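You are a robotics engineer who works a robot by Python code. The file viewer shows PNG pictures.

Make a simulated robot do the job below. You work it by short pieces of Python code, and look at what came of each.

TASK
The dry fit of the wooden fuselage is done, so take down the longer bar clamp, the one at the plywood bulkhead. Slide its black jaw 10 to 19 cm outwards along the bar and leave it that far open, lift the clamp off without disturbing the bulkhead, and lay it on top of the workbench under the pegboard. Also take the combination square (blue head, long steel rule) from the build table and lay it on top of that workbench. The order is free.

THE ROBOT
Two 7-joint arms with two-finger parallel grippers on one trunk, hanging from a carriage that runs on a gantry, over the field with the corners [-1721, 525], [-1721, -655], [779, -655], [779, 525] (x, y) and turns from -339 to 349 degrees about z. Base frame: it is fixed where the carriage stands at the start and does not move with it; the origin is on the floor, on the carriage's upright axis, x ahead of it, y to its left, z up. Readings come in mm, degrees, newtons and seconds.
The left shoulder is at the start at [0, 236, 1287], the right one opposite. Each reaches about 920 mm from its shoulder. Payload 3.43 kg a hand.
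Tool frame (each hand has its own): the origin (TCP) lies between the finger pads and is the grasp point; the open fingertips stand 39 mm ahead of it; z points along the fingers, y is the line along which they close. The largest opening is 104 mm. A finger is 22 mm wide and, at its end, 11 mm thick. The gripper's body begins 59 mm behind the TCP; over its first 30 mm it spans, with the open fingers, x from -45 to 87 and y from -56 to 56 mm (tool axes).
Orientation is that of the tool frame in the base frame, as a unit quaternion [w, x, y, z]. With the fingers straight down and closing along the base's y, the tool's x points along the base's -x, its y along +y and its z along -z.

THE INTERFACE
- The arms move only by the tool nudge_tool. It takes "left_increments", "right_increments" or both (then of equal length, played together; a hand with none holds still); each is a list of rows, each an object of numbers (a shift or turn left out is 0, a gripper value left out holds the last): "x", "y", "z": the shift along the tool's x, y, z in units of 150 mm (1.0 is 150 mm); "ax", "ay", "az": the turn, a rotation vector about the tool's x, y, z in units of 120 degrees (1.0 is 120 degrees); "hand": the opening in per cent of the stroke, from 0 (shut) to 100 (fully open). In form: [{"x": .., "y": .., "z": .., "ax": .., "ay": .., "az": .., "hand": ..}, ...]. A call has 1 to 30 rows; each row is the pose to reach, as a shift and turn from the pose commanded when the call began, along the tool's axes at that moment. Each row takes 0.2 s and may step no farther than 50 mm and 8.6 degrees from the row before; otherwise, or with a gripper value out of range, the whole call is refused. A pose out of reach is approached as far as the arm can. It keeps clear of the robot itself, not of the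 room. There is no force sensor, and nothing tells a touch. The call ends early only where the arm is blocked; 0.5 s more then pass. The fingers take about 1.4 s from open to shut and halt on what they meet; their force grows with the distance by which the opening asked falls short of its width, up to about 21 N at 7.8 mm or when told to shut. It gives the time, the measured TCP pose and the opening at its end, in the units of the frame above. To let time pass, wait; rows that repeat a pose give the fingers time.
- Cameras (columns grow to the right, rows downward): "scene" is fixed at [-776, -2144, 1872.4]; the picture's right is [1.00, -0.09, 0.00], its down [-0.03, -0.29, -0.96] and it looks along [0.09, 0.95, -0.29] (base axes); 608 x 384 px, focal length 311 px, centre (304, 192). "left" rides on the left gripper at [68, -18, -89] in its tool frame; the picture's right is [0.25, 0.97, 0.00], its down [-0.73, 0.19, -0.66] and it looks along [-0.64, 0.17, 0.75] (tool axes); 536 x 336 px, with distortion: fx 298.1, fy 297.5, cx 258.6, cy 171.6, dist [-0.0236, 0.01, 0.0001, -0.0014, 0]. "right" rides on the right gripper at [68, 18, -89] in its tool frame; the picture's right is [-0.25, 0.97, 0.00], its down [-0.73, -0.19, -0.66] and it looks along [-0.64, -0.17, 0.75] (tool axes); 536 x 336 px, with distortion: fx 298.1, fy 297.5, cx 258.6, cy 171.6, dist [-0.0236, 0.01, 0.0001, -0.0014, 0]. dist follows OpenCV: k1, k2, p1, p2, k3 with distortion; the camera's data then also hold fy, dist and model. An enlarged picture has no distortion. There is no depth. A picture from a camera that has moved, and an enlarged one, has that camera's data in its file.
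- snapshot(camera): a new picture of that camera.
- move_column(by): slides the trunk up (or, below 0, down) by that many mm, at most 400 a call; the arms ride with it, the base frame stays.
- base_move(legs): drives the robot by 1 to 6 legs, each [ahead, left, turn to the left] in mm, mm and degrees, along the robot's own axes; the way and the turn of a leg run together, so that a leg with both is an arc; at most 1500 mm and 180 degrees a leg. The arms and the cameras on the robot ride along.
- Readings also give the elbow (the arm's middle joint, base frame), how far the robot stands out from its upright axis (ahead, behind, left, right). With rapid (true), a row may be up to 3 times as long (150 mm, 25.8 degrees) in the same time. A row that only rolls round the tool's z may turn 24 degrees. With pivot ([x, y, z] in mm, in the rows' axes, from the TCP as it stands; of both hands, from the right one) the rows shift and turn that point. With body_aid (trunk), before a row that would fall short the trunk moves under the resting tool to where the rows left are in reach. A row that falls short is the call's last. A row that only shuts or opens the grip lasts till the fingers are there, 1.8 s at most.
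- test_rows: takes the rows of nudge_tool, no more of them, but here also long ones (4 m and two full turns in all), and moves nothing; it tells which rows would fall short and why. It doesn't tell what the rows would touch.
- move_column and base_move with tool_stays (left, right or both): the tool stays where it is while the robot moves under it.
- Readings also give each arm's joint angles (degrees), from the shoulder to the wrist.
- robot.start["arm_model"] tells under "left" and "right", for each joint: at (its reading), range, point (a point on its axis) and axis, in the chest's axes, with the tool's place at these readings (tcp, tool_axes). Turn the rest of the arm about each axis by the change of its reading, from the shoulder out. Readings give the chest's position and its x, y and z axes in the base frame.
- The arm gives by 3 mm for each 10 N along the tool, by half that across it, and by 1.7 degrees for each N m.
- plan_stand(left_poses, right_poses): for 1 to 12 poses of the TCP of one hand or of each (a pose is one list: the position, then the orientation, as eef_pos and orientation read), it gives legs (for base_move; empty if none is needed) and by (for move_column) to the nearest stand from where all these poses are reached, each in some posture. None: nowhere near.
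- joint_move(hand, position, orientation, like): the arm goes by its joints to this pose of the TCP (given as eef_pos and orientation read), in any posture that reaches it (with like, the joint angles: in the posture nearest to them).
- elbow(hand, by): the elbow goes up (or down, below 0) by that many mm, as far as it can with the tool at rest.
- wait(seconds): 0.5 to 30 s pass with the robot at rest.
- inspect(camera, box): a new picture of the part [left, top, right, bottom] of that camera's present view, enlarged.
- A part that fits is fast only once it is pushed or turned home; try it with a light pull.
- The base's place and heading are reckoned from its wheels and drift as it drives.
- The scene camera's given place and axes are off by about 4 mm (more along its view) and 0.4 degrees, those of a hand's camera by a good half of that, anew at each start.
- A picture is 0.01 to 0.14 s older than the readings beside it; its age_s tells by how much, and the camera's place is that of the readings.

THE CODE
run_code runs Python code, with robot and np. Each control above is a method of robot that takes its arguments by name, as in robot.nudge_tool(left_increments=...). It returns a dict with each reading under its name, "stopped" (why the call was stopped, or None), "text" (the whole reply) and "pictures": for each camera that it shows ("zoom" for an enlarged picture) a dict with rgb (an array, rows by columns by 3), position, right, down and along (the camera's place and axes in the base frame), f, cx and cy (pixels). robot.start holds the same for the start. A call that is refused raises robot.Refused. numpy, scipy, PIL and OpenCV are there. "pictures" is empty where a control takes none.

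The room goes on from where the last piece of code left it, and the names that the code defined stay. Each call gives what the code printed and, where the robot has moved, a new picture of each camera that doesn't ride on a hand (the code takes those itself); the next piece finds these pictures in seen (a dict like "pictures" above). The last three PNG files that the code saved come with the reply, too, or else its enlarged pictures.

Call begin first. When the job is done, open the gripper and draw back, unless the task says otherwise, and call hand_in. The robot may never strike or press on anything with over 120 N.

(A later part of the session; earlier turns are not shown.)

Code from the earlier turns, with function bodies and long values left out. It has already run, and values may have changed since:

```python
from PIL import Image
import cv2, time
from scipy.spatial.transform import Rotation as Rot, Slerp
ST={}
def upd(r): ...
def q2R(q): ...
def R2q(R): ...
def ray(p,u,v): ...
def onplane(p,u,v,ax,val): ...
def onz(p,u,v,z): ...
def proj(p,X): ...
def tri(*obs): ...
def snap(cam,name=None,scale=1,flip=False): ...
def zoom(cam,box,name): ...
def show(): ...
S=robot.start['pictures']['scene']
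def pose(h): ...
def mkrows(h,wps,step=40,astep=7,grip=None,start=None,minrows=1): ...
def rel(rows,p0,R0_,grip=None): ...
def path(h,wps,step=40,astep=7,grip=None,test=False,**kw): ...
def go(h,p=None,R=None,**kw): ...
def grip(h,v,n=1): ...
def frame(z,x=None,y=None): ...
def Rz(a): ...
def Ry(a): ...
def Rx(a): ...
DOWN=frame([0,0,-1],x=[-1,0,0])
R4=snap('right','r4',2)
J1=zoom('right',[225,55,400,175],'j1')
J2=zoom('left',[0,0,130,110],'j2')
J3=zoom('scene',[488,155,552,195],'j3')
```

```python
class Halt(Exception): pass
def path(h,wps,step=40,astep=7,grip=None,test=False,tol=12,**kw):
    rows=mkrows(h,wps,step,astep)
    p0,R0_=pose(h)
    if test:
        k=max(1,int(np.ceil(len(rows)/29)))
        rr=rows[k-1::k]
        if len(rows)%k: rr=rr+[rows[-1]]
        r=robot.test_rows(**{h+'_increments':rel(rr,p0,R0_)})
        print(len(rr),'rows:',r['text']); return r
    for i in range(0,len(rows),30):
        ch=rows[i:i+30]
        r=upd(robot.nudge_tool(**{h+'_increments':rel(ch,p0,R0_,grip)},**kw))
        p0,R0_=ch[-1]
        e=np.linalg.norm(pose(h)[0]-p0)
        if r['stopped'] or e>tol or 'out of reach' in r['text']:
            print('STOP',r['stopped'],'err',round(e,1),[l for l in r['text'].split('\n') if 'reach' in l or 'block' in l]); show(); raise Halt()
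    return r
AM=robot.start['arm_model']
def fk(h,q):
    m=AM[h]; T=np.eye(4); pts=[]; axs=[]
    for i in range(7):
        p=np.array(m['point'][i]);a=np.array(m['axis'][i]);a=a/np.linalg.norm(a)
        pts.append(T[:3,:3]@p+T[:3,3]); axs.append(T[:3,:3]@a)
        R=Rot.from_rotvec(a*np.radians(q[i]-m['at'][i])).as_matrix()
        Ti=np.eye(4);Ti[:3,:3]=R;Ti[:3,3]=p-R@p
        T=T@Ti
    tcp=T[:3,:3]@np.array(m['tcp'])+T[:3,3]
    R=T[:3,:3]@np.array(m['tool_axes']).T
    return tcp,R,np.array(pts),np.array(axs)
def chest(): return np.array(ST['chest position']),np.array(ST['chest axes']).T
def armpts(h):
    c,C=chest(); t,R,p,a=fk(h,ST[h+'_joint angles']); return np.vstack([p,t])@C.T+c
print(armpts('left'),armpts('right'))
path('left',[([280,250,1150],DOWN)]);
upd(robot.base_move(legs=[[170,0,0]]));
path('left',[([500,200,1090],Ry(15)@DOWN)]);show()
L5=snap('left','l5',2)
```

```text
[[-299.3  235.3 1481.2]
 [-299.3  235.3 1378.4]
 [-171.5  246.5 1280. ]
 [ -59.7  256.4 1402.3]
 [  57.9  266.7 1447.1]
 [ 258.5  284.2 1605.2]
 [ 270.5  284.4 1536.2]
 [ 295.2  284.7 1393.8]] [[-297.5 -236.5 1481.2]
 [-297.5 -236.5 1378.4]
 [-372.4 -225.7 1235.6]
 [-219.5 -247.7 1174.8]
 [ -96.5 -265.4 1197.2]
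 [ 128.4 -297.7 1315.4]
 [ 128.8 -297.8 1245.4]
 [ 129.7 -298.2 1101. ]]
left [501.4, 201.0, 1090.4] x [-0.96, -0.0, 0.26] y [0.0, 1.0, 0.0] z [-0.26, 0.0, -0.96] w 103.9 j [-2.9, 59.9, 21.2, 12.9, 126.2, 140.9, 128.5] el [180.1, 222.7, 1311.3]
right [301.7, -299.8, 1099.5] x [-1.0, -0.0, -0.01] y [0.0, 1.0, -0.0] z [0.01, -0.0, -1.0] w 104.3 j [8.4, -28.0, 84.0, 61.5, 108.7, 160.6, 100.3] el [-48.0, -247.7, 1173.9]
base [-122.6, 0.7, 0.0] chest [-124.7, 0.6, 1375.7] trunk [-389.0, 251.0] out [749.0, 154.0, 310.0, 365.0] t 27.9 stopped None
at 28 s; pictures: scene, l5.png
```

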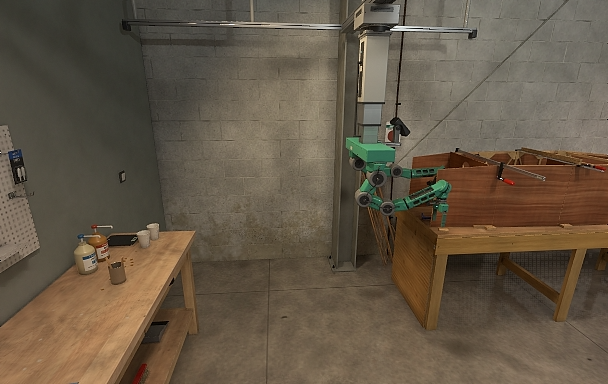

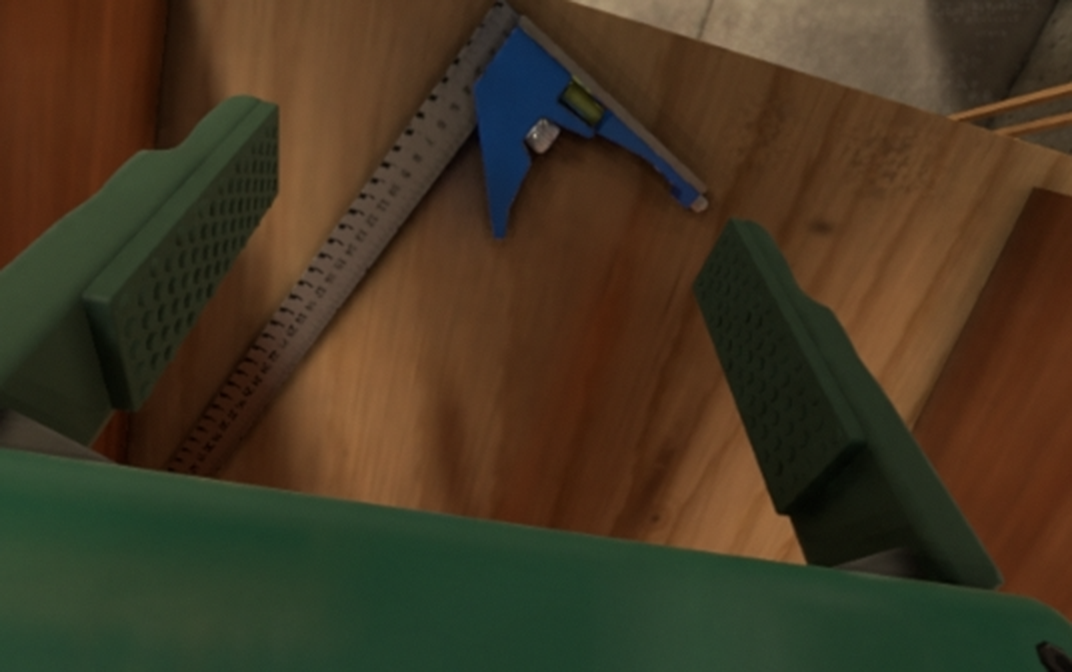

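```python
SQ1=zoom('left',[190,0,380,130],'sq1')
path('left',[([480,260,1000],Rz(-25)@Ry(5)@DOWN)]);show()
L6=snap('left','l6',2)
```

```text
left [480.0, 262.1, 999.4] x [-0.9, 0.42, 0.08] y [0.42, 0.91, -0.0] z [-0.07, 0.03, -1.0] w 103.9 j [1.7, 29.5, 37.5, 30.4, 132.8, 127.1, 107.8] el [120.0, 244.2, 1200.2]
right [301.6, -300.1, 1099.6] x [-1.0, -0.0, -0.0] y [0.0, 1.0, -0.0] z [0.0, -0.0, -1.0] w 104.3 j [8.4, -28.2, 85.3, 60.6, 108.1, 161.3, 99.6] el [-47.6, -248.5, 1171.9]
base [-122.8, 0.6, -0.1] chest [-124.2, 0.6, 1370.9] trunk [-389.0, 251.0] out [686.0, 155.0, 326.0, 365.0] t 29.3 stopped None
at 29 s; pictures: scene, sq1.png, l6.png
```

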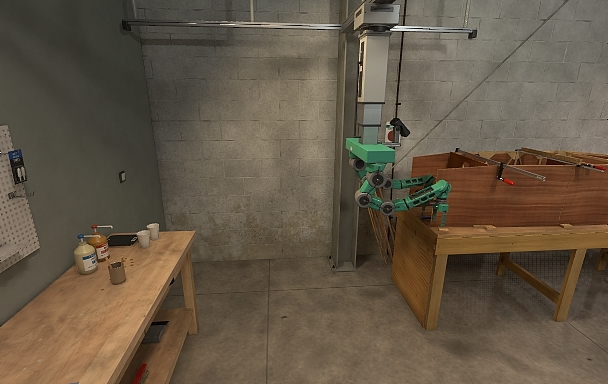

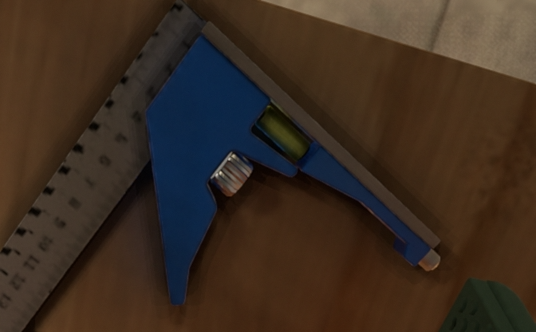

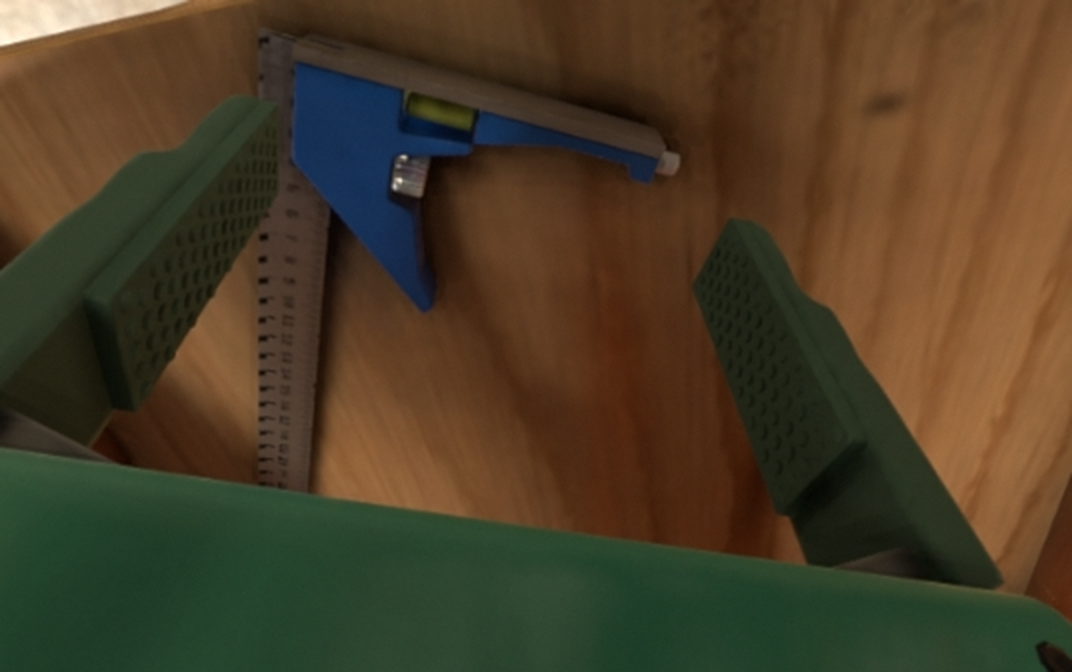

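```python
print('rule corner',tri((SQ1,179,1),(L6,261/2,29/2)))
print('head corner',tri((SQ1,201,33),(L6,295/2,62/2)))
print('head c2',tri((SQ1,147,111),(L6,293/2,160/2)))
print('45 tip',tri((SQ1,177,303),(L6,424/2,311/2)))
print('scriber',tri((SQ1,431,261),(L6,670/2,163/2)))
print('knot',tri((L5,822/2,227/2),(L6,884/2,103/2)))
print('speck',tri((L5,367/2,271/2),(L6,316/2,385/2)))
for z in (875,880):
  print(z)
  for u,v in [(258,250),(327,250),(258,480),(309,480)]: print(onz(L6,u/2,v/2,z))
  for u,v in [(497,3),(380,163),(165,468),(450,160),(216,476)]: print(' ',onz(L5,u/2,v/2,z))
print('wall',onz(L5,165/2,30/2,870),onz(L5,128/2,440/2,870))
SQ2=zoom('left',[100,0,360,165],'sq2')
```

```text
rule corner (array([434.8, 191.2, 882.9]), [0.4, 0.4])
head corner (array([443.9, 201. , 892.8]), [0.4, 0.4])
head c2 (array([473.1, 187.9, 892.3]), [0.4, 0.4])
45 tip (array([540.4, 215.1, 893.7]), [0.4, 0.4])
scriber (array([501.5, 316. , 884.7]), [0.6, 0.6])
knot (array([498.8, 397.1, 871. ]), [0.7, 0.7])
speck (array([577.9, 151.4, 881.3]), [0.5, 0.5])
875
[510.5 152.2 875. ]
[515.9 179.6 875. ]
[641.2  91.5 875. ]
[646.8 118.6 875. ]
  [436.3 190.4 875. ]
  [520.8 148.9 875. ]
  [738.7  44.8 875. ]
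  [511.1 183.2 875. ]
  [739.1  75.7 875. ]
880
[508.4 155.  880. ]
[513.7 181.7 880. ]
[636.1  95.6 880. ]
[641.5 122.1 880. ]
  [436.7 190.3 880. ]
  [519.8 149.5 880. ]
  [734.3  47.  880. ]
  [510.3 183.2 880. ]
  [734.7  77.4 880. ]
wall [484.4  43.3 870. ] [725.1  20.8 870. ]
at 29 s; pictures: sq2.png
```

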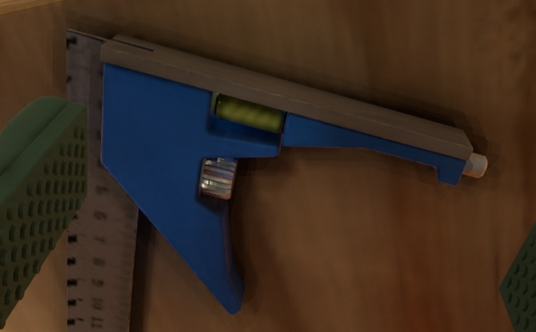

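```python
ang=-25.4; ds=np.array([np.cos(np.radians(ang)),np.sin(np.radians(ang)),0]); dt=np.array([-ds[1],ds[0],0])
O=np.array([434.8,191.2,0]); G=O+ds*95+dt*13.3
RS=Rz(ang)@DOWN
print(G)
go('left',G+[0,0,950],RS,grip=46);show()
L7=snap('left','l7',2)
for t in (0,26.6):
    for s in (50,95,150): print(s,t,proj(L7,O+ds*s+dt*t+[0,0,882])*2)
p,R=pose('left')
for sy in(-1,1):
    for sx in (-11,11): print('tip',proj(L7,p+R@[sx,sy*ST['left_width']/2,39])*2)
```

```text
[526.3 162.5   0. ]
left [526.9, 162.3, 950.2] x [-0.91, 0.42, 0.01] y [0.42, 0.91, -0.0] z [-0.01, 0.0, -1.0] w 46.9 j [-6.5, 48.8, 13.6, 24.3, 146.6, 105.4, 128.2] el [153.2, 204.3, 1219.8]
right [301.7, -299.7, 1099.4] x [-1.0, -0.0, -0.0] y [0.0, 1.0, -0.0] z [0.0, -0.0, -1.0] w 104.3 j [8.4, -28.3, 85.3, 60.6, 108.1, 161.3, 99.7] el [-44.6, -248.5, 1174.4]
base [-122.8, 0.6, -0.1] chest [-124.2, 0.8, 1370.9] trunk [-384.0, 256.0] out [711.0, 155.0, 315.0, 365.0] t 30.6 stopped None
50 0 [514.6 -26. ]
95 0 [472.5 157.1]
150 0 [437.2 311.2]
50 26.6 [624.4   8.2]
95 26.6 [565.3 180.7]
150 26.6 [515.  327.3]
tip [415.7 239.8]
tip [430.1 156.7]
tip [596.9 279.4]
tip [628.3 204.9]
at 31 s; pictures: scene, l7.png
```

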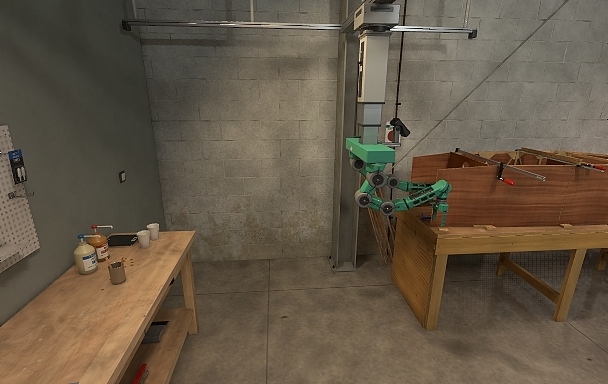

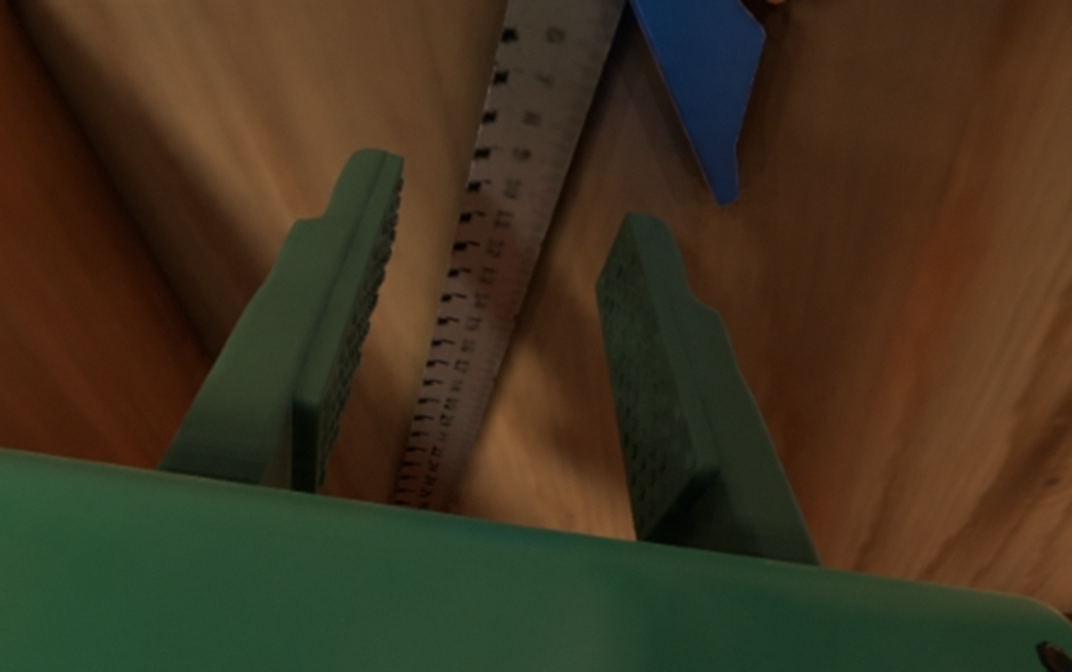

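```python
def toolray(p,h,u,v,P=None):
    pp,R=P if P is not None else pose(h); o,d=ray(p,u,v); return R.T@(o-pp),R.T@d
def tool_on(p,h,u,v,ax,val,P=None):
    o,d=toolray(p,h,u,v,P); return o+d*(val-o[ax])/d[ax]
L7=snap('left','l7',2)
print(ST['left_width'], toolray(L7,'left',258.6,171.6))
for u,v in [(403,157),(627,213),(597,287),(278,104),(278,190),(733,220),(694,287)]:
    print((u,v),tool_on(L7,'left',u/2,v/2,2,39))
go('left',G+[0,0,925],RS,step=15);show()
L8=snap('left','l8',2)
```

```text
46.9 (array([ 69.4, -18.7, -87.7]), array([-0.6,  0.2,  0.8]))
(403, 157) [  9.4 -29.2  39. ]
(627, 213) [ 8.9 23.9 39. ]
(597, 287) [-13.3  24.3  39. ]
(278, 104) [ 14.5 -56.1  39. ]
(278, 190) [ -5.7 -56.2  39. ]
(733, 220) [13.7 49.3 39. ]
(694, 287) [-6.8 48.8 39. ]
left [525.8, 160.6, 923.1] x [-0.9, 0.43, -0.0] y [0.43, 0.9, 0.0] z [0.0, 0.0, -1.0] w 46.9 j [-6.5, 52.4, 7.8, 22.4, 149.6, 99.0, 130.7] el [157.7, 202.9, 1224.4]
right [301.7, -300.2, 1099.6] x [-1.0, -0.0, -0.01] y [0.0, 1.0, -0.0] z [0.01, -0.0, -1.0] w 104.3 j [8.4, -28.3, 85.3, 60.6, 108.1, 161.3, 99.7] el [-47.6, -249.6, 1169.8]
base [-122.8, 0.6, -0.1] chest [-124.1, 0.6, 1370.9] trunk [-384.0, 256.0] out [709.0, 155.0, 314.0, 365.0] t 31.4 stopped None
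at 31 s; pictures: scene, l7.png, l8.png
```

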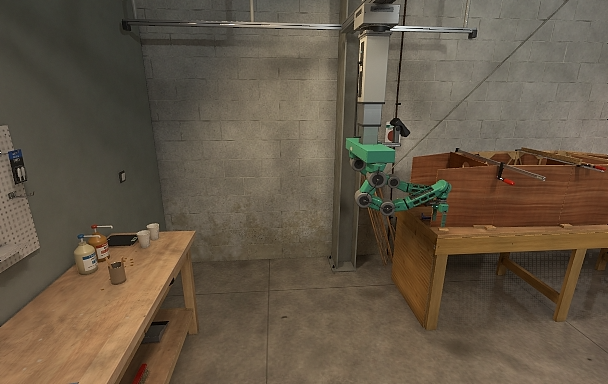

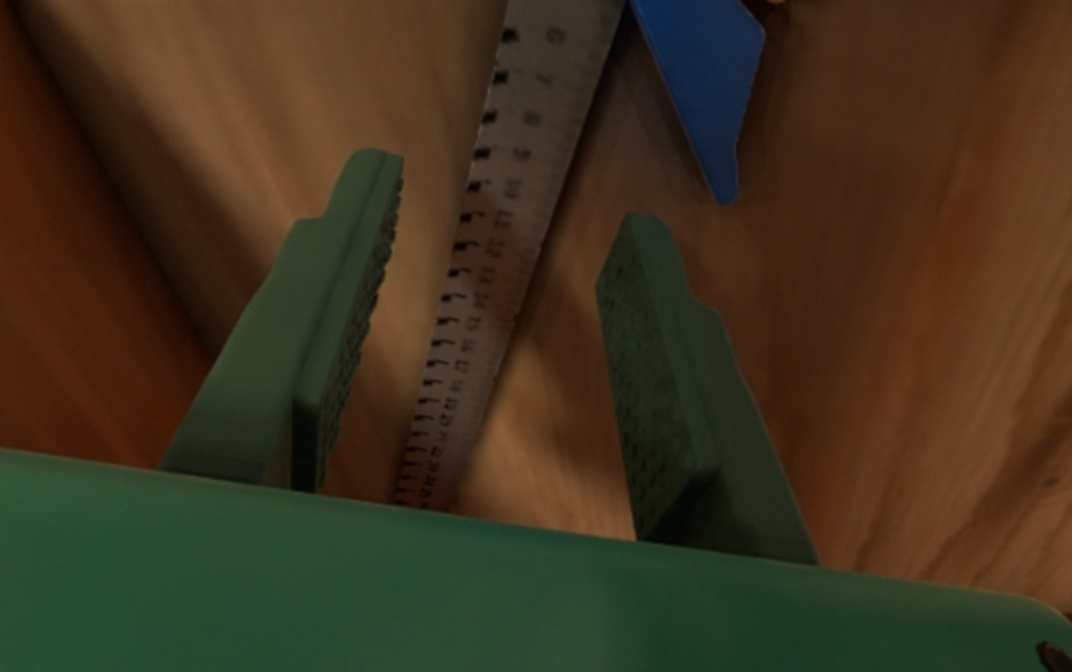

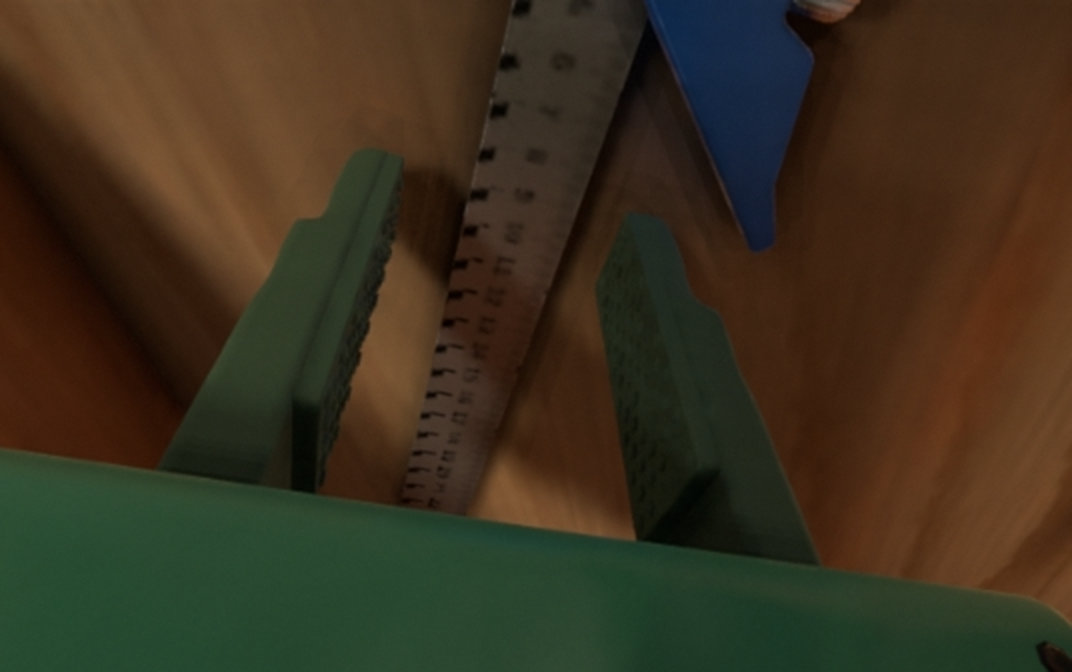

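```python
def pair(p,h,a,b,w):
    o,d1=toolray(p,h,a[0]/2,a[1]/2);o,d2=toolray(p,h,b[0]/2,b[1]/2)
    d1/=d1[2];d2/=d2[2]; t=w/(d2[1]-d1[1]); return o+d1*t,o+d2*t
print('open tip',pair(L8,'left',(278,104),(733,220),104),pair(L8,'left',(278,190),(694,287),104))
print('open rear',pair(L8,'left',(110,300),(850,440),104),pair(L8,'left',(137,405),(782,512),104))
print('half tip',pair(L8,'left',(403,157),(627,213),46.9))
print('half rear',pair(L8,'left',(317,405),(698,475),46.9))
print('tip45',tri((L7,725/2,203/2),(L8,762/2,249/2),(L6,424/2,311/2)))
print('speck',tri((L7,515/2,319/2),(L8,519/2,369/2),(L6,316/2,385/2),(L5,367/2,271/2)))
FZ=zoom('left',[120,50,400,280],'fz')
```

```text
open tip (array([ 12.3, -52.4,  35.6]), array([11.7, 51.6, 35.6])) (array([ -8. , -52.6,  36.1]), array([-8.9, 51.4, 36.1]))
open rear (array([ 11.8, -52.8, -31.1]), array([ 11.5,  51.2, -31.1])) (array([ -7.6, -52.4, -31.1]), array([ -8.4,  51.6, -31.1]))
half tip (array([ 13.6, -24.8,  22.4]), array([13.3, 22.1, 22.4]))
half rear (array([ 13.8, -24.9, -43.8]), array([ 12.7,  22. , -43.8]))
tip45 (array([539.6, 215.8, 896.3]), [1.0, 1.2, 0.4])
speck (array([576.8, 152.4, 884.5]), [0.6, 1.6, 1.0, 1.0])
at 31 s; pictures: fz.png
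```

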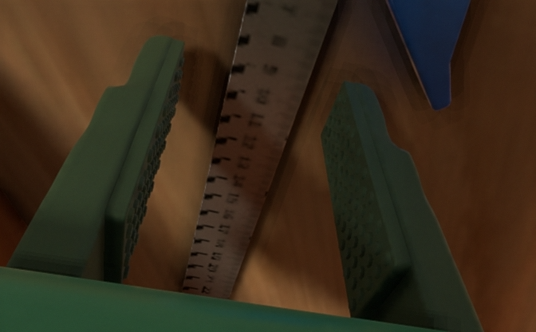

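```python
p,R=pose('left')
for u,v in [(495,75),(623,75),(446,290),(548,290),(402,500),(471,500)]:
    X=onz(L8,u/2,v/2,883.5); print(X,R.T@(X-p))
```

```text
[496.2 163.5 883.5] [ 28.  -10.2  39.5]
[501.1 189.5 883.5] [34.8 15.4 39.6]
[547.4 139.1 883.5] [-28.7 -10.2  39.6]
[552.5 165.7 883.5] [-21.9  16.   39.7]
[638.   97.2 883.5] [-128.5   -8.9   39.8]
[642.9 122.5 883.5] [-122.    16.    39.8]
at 31 s; pictures: none, as the robot has not moved
```

```python
p,R=pose('left')
G2=p+R[:,1]*4.0; G2[2]=0
go('left',G2+[0,0,915],RS,step=10,grip=40)
go('left',G2+[0,0,900],RS,step=5);show()
L9=snap('left','l9',2)
```

```text
left [527.8, 163.7, 908.0] x [-0.9, 0.43, 0.0] y [0.43, 0.9, 0.0] z [0.0, 0.0, -1.0] w 39.8 j [-6.3, 60.0, -0.9, 18.6, 152.3, 92.8, 133.2] el [170.8, 205.8, 1239.9]
right [301.1, -298.2, 1098.9] x [-1.0, -0.0, -0.0] y [0.0, 1.0, -0.0] z [0.0, -0.0, -1.0] w 104.3 j [8.4, -28.2, 85.2, 60.7, 108.1, 161.3, 99.7] el [-47.7, -247.0, 1171.9]
base [-123.0, 0.6, -0.1] chest [-125.8, 1.4, 1371.8] trunk [-384.0, 256.0] out [710.0, 155.0, 315.0, 364.0] t 33.5 stopped None
at 34 s; pictures: scene, l9.png
```

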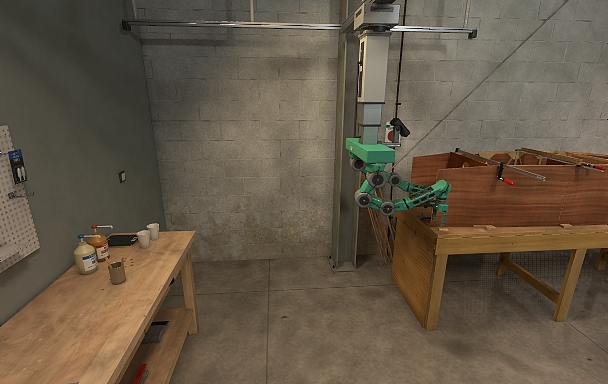

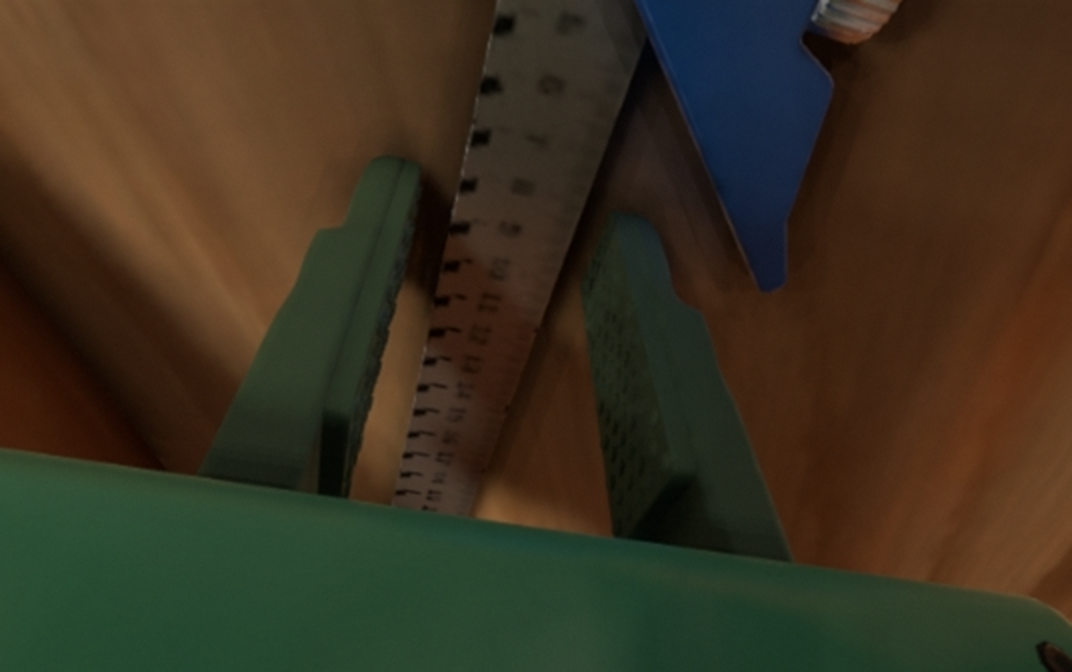

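```python
r=upd(robot.nudge_tool(left_increments=[{'z':-7/150}]));print(r['text'])
L10=snap('left','l10',2)
print(pair(L10,'left',(420,163),(612,214),39.8))
```

```text
time_s: 34.1
left_eef_pos: [527.4, 162.2, 907.9]
left_orientation: [0.001, 0.222, 0.975, 0.0]
left_width: 40.7
left_joint angles: [-6.3, 57.2, 1.8, 19.8, 151.7, 94.2, 132.5]
left_elbow: [167.0, 204.6, 1231.9]
right_eef_pos: [301.3, -299.6, 1100.7]
right_orientation: [0.003, 0.001, 1.0, -0.001]
right_width: 104.3
right_joint angles: [8.4, -28.3, 85.4, 60.5, 108.0, 161.4, 99.6]
right_elbow: [-47.8, -247.7, 1174.0]
left joints allow a turn about the tool's z of: [310.0, -40.0]
trunk travel left (down, up): [-384.0, 256.0]
robot x, y, heading: [-122.7, 0.5, -0.1]
stands out: [709.0, 155.0, 314.0, 365.0]
chest position: [-124.9, 0.8, 1371.4]
chest axes: [[1.0, -0.0007, 0.0], [0.0007, 1.0, 0.0], [0.0, 0.0, 1.0]]
(array([ 14.8, -21.7,  20.3]), array([13.8, 18.1, 20.3]))
at 34 s; pictures: scene, l10.png
```

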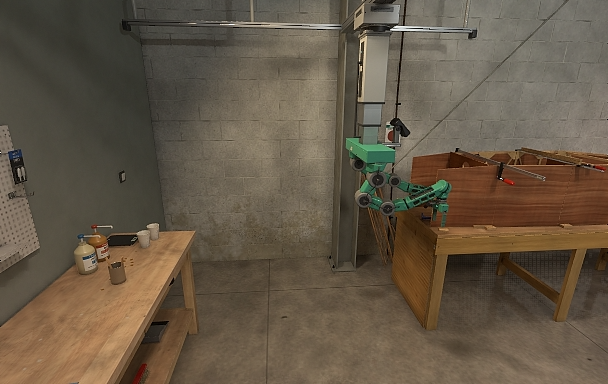

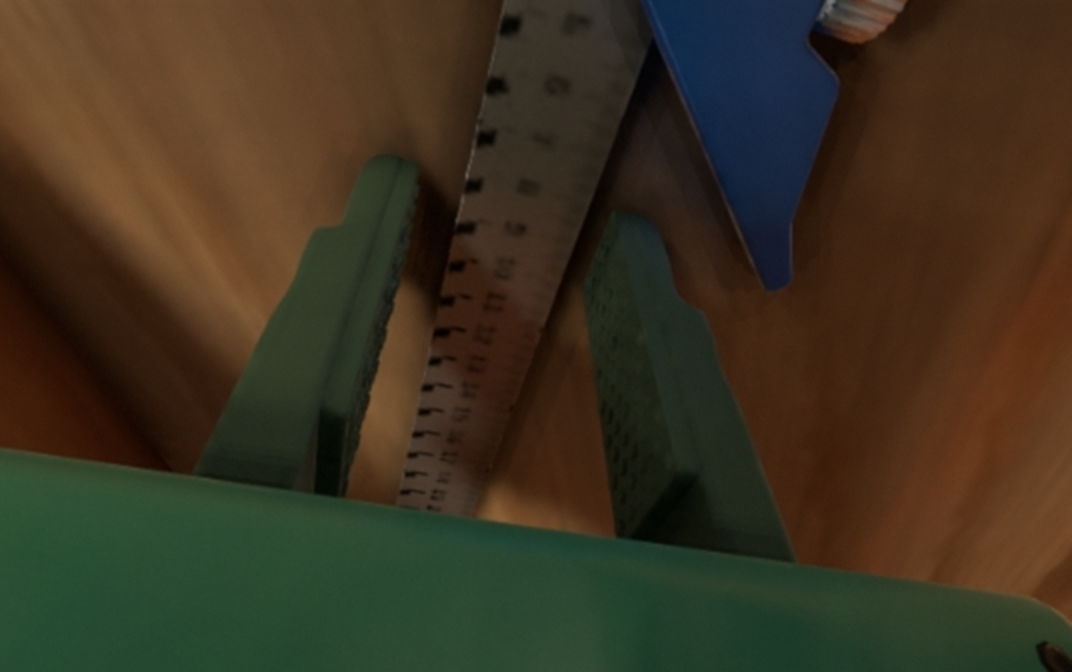

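```python
upd(robot.nudge_tool(left_increments=[{'z':-4/150}]));print(ST['left_eef_pos'])
c=proj(S,ST['right_eef_pos']);box=[int(c[0]-24),int(c[1]-20),int(c[0]+24),int(c[1]+12)]
ims=[]
for g in (100,40,0):
    grip('right',g); p=zoom('scene',box,'tmp'); im=p['rgb'].copy()
    P,R=pose('right'); w=ST['right_width']; print(w,P)
    for zz in (0,20,39):
        for sy in (-1,1):
            u,v=proj(p,P+R@[0,sy*w/2,zz]); cv2.circle(im,(int(u),int(v)),2,(255,0,0),-1)
    ims.append(im[:,130:480])
Image.fromarray(np.hstack(ims)).save('tmp.png')
grip('right',100);
```

```text
[527.0, 164.8, 911.2]
104.3 [ 301.1 -299.3 1100.7]
41.2 [ 301.1 -299.3 1100.8]
0.0 [ 301.1 -299.3 1100.8]
at 39 s; pictures: scene, tmp.png
```

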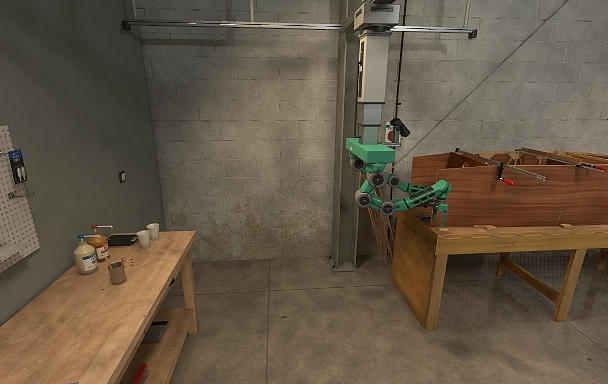

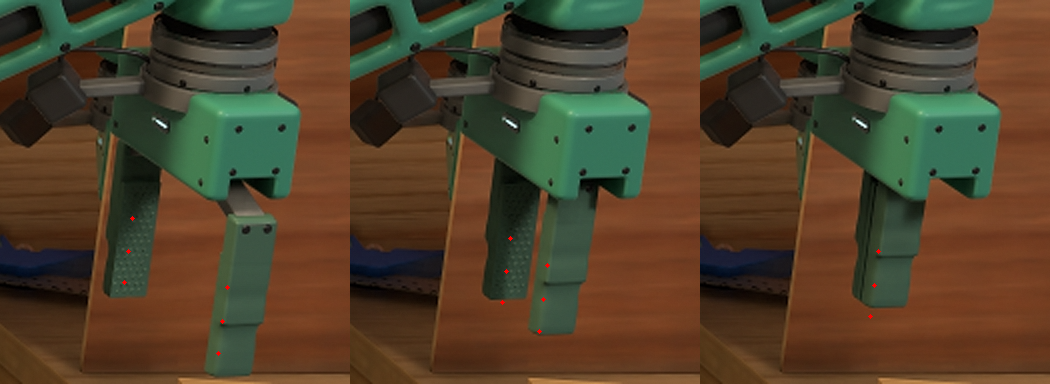

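```python
def tipz(w): return np.interp(w,[0,41,104],[22.5,27,39])
go('left',G2+[0,0,935],RS,step=15)
upd(robot.move_column(by=-70,tool_stays='left'));show()
go('left',G2+[0,0,912],RS,step=10)
go('left',G2+[0,0,901],RS,step=5);show()
L10=snap('left','l10',2)
```

```text
left [528.5, 163.8, 935.5] x [-0.91, 0.42, -0.01] y [0.42, 0.91, -0.0] z [0.0, -0.01, -1.0] w 41.4 j [-6.2, 47.6, 15.0, 28.5, 144.5, 110.9, 125.2] el [154.7, 206.6, 1180.7]
right [301.1, -299.8, 1043.4] x [-1.0, -0.0, -0.01] y [0.0, 1.0, -0.0] z [0.01, -0.0, -1.0] w 104.0 j [8.4, -26.6, 79.4, 64.6, 108.8, 160.5, 100.4] el [-47.5, -250.1, 1117.3]
base [-122.8, 0.6, -0.1] chest [-125.4, -1.2, 1330.1] trunk [-344.0, 296.0] out [714.0, 151.0, 314.0, 365.0] t 43.4 stopped None
left [529.0, 164.8, 908.5] x [-0.91, 0.42, 0.0] y [0.42, 0.91, 0.0] z [-0.0, 0.0, -1.0] w 40.1 j [-6.3, 51.2, 9.4, 25.9, 147.0, 104.8, 128.2] el [159.6, 205.7, 1180.0]
right [301.1, -297.8, 1043.1] x [-1.0, -0.0, -0.0] y [0.0, 1.0, -0.0] z [0.0, -0.0, -1.0] w 104.0 j [8.4, -26.5, 79.3, 64.7, 108.9, 160.4, 100.5] el [-47.5, -250.1, 1117.3]
base [-123.0, 0.6, -0.1] chest [-125.4, 0.0, 1331.2] trunk [-344.0, 296.0] out [713.0, 152.0, 315.0, 364.0] t 45.6 stopped None
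at 46 s; pictures: scene, l10.png
```

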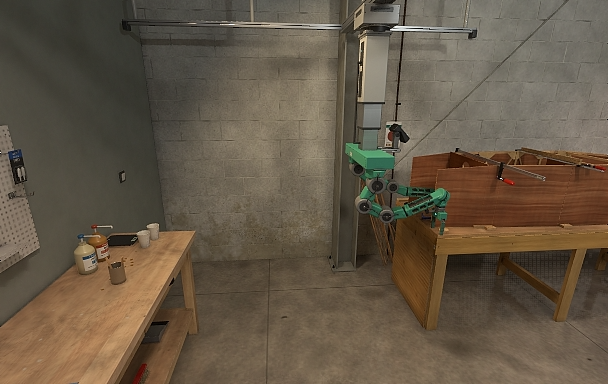

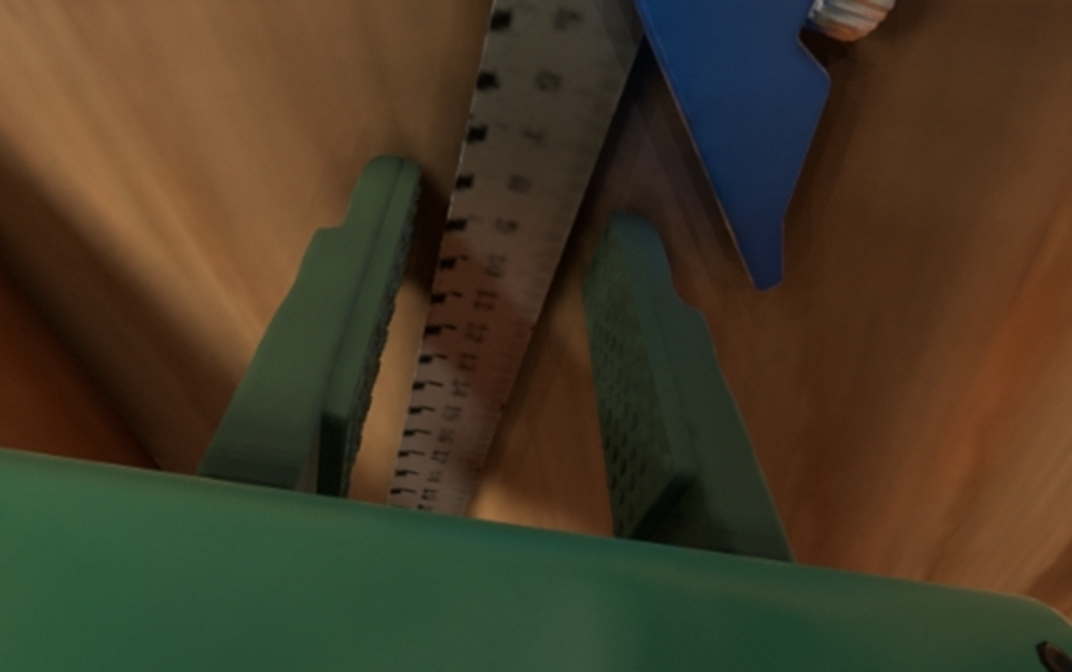

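```python
upd(robot.nudge_tool(left_increments=[{'z':-6.5/150}]));print(ST['left_eef_pos'])
grip('left',30);print(ST['left_eef_pos'],ST['left_width'])
L11=snap('left','l11',2)
grip('left',0);show()
L12=snap('left','l12',2)
```

```text
[529.3, 164.0, 907.5]
[529.0, 164.3, 906.8] 31.0
left [529.0, 164.4, 906.9] x [-0.91, 0.42, 0.0] y [0.42, 0.91, 0.0] z [-0.0, 0.0, -1.0] w 24.9 j [-6.4, 50.6, 9.8, 26.3, 146.8, 105.1, 128.1] el [156.8, 205.9, 1183.7]
right [302.7, -299.7, 1044.4] x [-1.0, -0.0, -0.01] y [0.0, 1.0, -0.0] z [0.01, -0.0, -1.0] w 104.0 j [8.4, -26.6, 79.4, 64.6, 108.8, 160.5, 100.4] el [-47.0, -245.7, 1116.9]
base [-122.8, 0.6, -0.1] chest [-124.4, -0.0, 1329.6] trunk [-344.0, 296.0] out [713.0, 151.0, 314.0, 365.0] t 48.1 stopped None
at 48 s; pictures: scene, l11.png, l12.png
```

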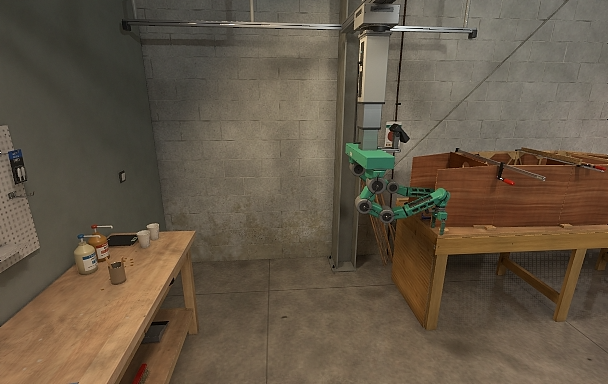

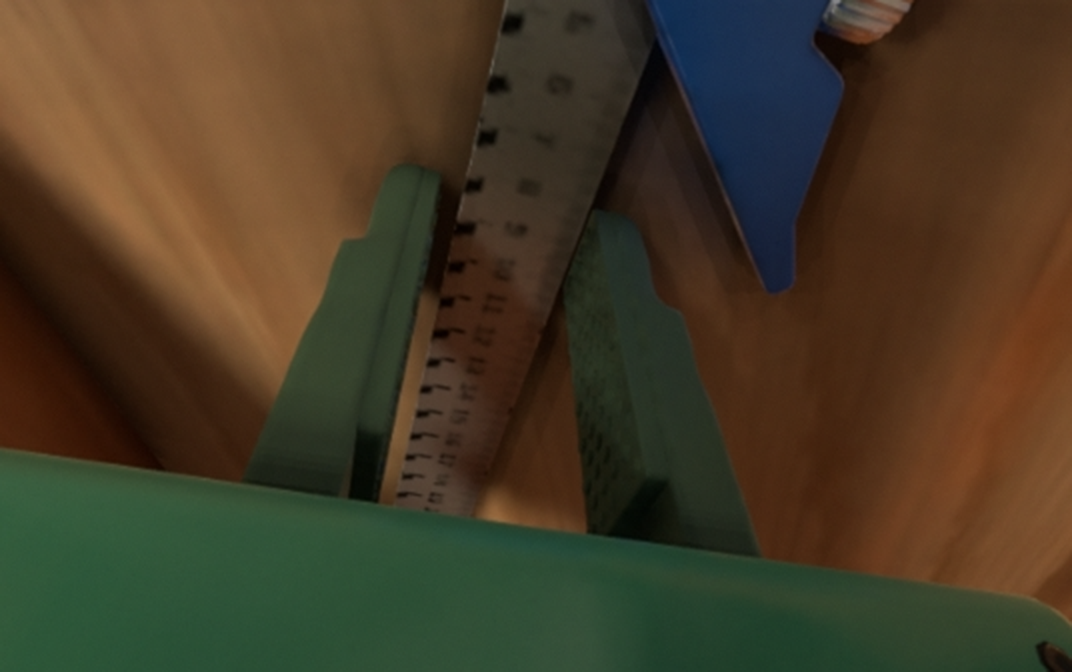

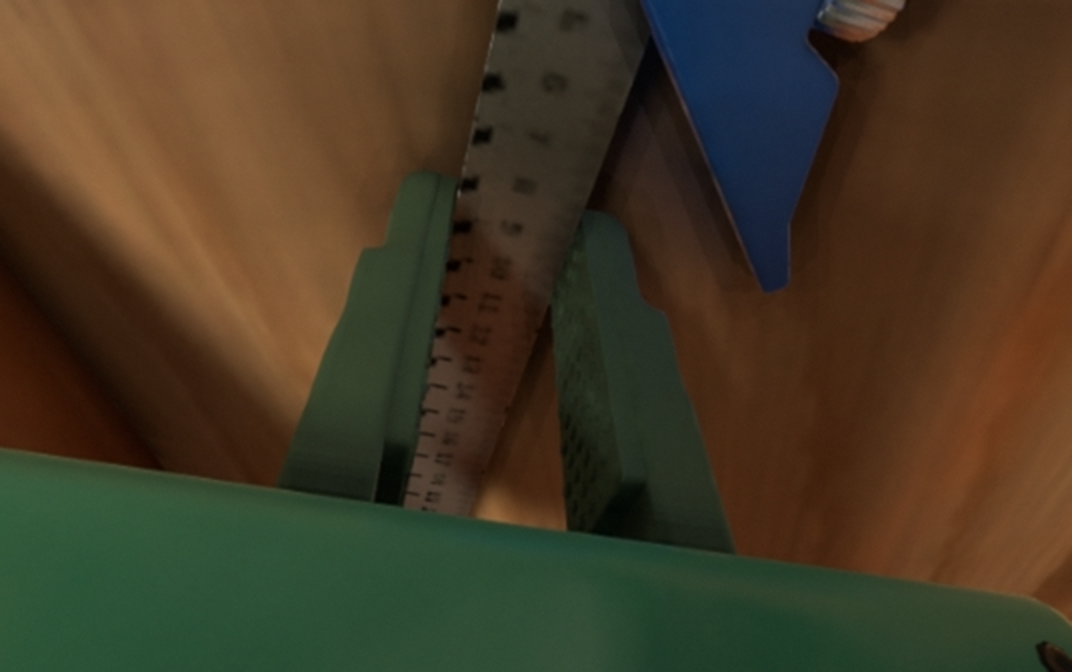

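```python
upd(robot.nudge_tool(left_increments=[{'z':-z/150} for z in (2,5,10,15)]));show()
L13=snap('left','l13',2)
SZ=zoom('scene',[405,195,465,235],'sz')
```

```text
left [529.1, 162.9, 921.9] x [-0.9, 0.43, 0.01] y [0.43, 0.9, -0.0] z [-0.01, -0.0, -1.0] w 24.9 j [-6.4, 49.3, 12.3, 27.4, 145.3, 108.4, 126.5] el [156.0, 204.1, 1181.0]
right [302.4, -299.8, 1044.3] x [-1.0, -0.0, -0.0] y [0.0, 1.0, -0.0] z [0.0, -0.0, -1.0] w 104.0 j [8.4, -26.6, 79.4, 64.6, 108.8, 160.5, 100.4] el [-47.0, -245.7, 1116.9]
base [-122.9, 0.6, -0.1] chest [-124.6, -0.1, 1329.6] trunk [-344.0, 296.0] out [714.0, 152.0, 314.0, 365.0] t 49.6 stopped None
at 50 s; pictures: scene, l13.png, sz.png
```

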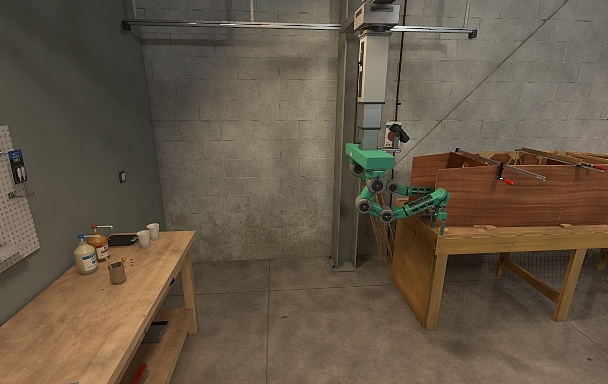

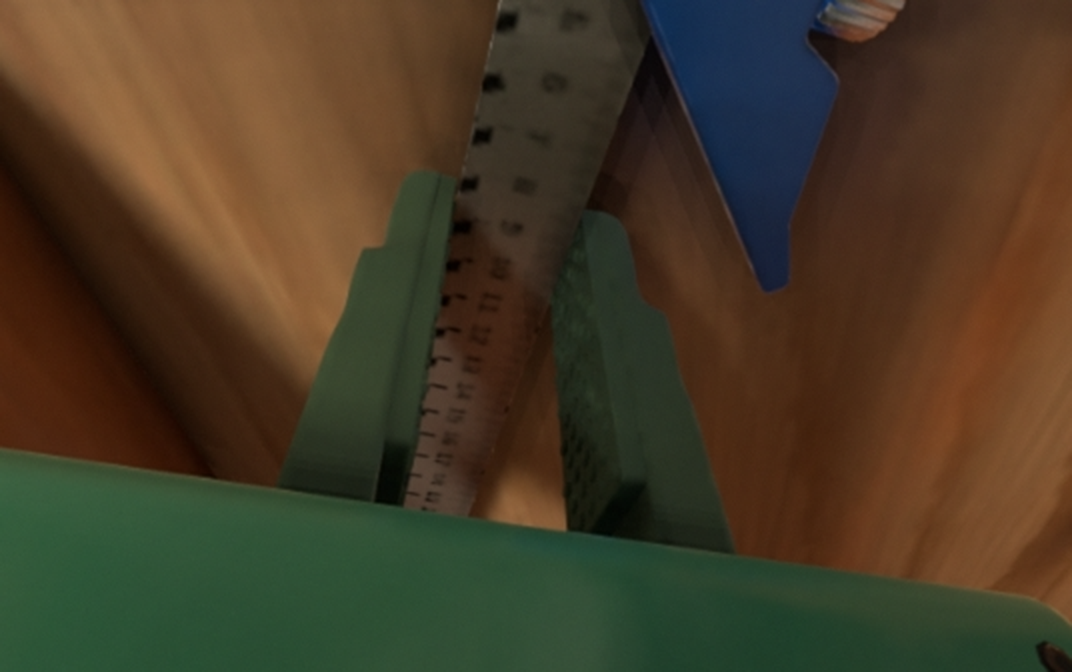

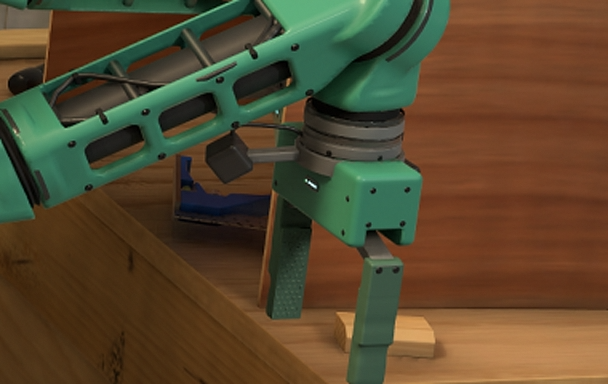

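```python
path('right',[([180,-330,1100],DOWN)])
path('left',[([529,175,930],RS),([525,290,930],DOWN)],step=15,astep=3);show()
c=proj(S,ST['left_eef_pos']);box=[int(c[0]-22),int(c[1]-14),int(c[0]+22),int(c[1]+14)]
SZ=zoom('scene',box,'sz')
Image.fromarray(np.clip(SZ['rgb']*2.0,0,255).astype(np.uint8)).resize((1216,768),Image.LANCZOS).save('sz.png')
P,R=pose('left')
for zz in (0,20,30,39): print(zz,proj(SZ,P+R@[0,-12.5,zz])*2)
L14=snap('left','l14',2)
```

```text
STOP None err 68.0 ['right hand out of reach, approached as far as the arm can: row 3 (row 3: joint 3, 6 at its end (1 is at the shoulder); short by 35.0 mm and 0.0 degrees)']
left [529.2, 162.9, 922.0] x [-0.9, 0.43, 0.01] y [0.43, 0.9, -0.0] z [-0.01, 0.0, -1.0] w 24.9 j [-6.4, 49.3, 12.3, 27.4, 145.3, 108.4, 126.5] el [156.0, 204.1, 1181.0]
right [240.8, -316.2, 1072.9] x [-1.0, 0.0, -0.01] y [0.0, 1.0, -0.0] z [0.01, -0.0, -1.0] w 104.0 j [12.3, -47.2, 94.8, 71.0, 104.7, 165.0, 92.3] el [-100.5, -240.2, 1139.3]
base [-122.8, 0.6, -0.1] chest [-124.6, -0.1, 1329.6] trunk [-344.0, 296.0] out [714.0, 199.0, 314.0, 383.0] t 50.6 stopped None
Traceback (most recent call last):
  File "code28", line 2, in <module>
    path('right',[([180,-330,1100],DOWN)])
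    ~~~~^^^^^^^^^^^^^^^^^^^^^^^^^^^^^^^^^^
  File "code15", line 18, in path
    print('STOP',r['stopped'],'err',round(e,1),[l for l in r['text'].split('\n') if 'reach' in l or 'block' in l]); show(); raise Halt()
                                                                                                                            ^^^^^^^^^^^^
Halt
at 51 s; pictures: scene
```

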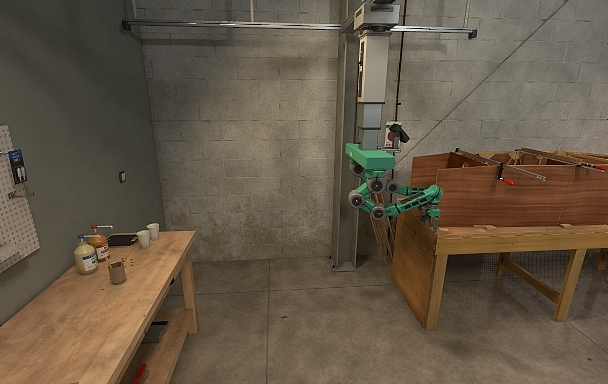

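```python
path('right',[([230,-330,860],DOWN)])
path('left',[([529,175,930],RS),([525,290,930],DOWN)],step=15,astep=3);show()
c=proj(S,ST['left_eef_pos']);box=[int(c[0]-22),int(c[1]-14),int(c[0]+22),int(c[1]+14)]
SZ=zoom('scene',box,'sz')
Image.fromarray(np.clip(SZ['rgb']*2.0,0,255).astype(np.uint8)).resize((1216,768),Image.LANCZOS).save('sz.png')
P,R=pose('left')
for zz in (0,20,30,39): print(zz,proj(SZ,P+R@[0,-12.5,zz])*2)
L14=snap('left','l14',2)
```

```text
left [522.0, 289.8, 930.9] x [-1.0, 0.0, -0.0] y [0.0, 1.0, -0.0] z [0.0, -0.0, -1.0] w 24.9 j [4.8, 43.8, 17.7, 30.9, 143.1, 113.0, 138.2] el [146.5, 257.9, 1168.6]
right [229.0, -330.4, 858.7] x [-1.0, -0.0, -0.01] y [0.0, 1.0, -0.0] z [0.01, -0.0, -1.0] w 104.0 j [14.8, -35.9, 52.6, 82.2, 137.8, 122.1, 123.0] el [-134.4, -233.6, 1053.9]
base [-122.8, 0.6, -0.1] chest [-125.8, 0.4, 1327.2] trunk [-344.0, 296.0] out [710.0, 176.0, 353.0, 396.0] t 54.9 stopped None
0 [654.1 405.7]
20 [646.9 465.1]
30 [643.3 494.7]
39 [640.  521.2]
at 55 s; pictures: scene, sz.png, l14.png
```

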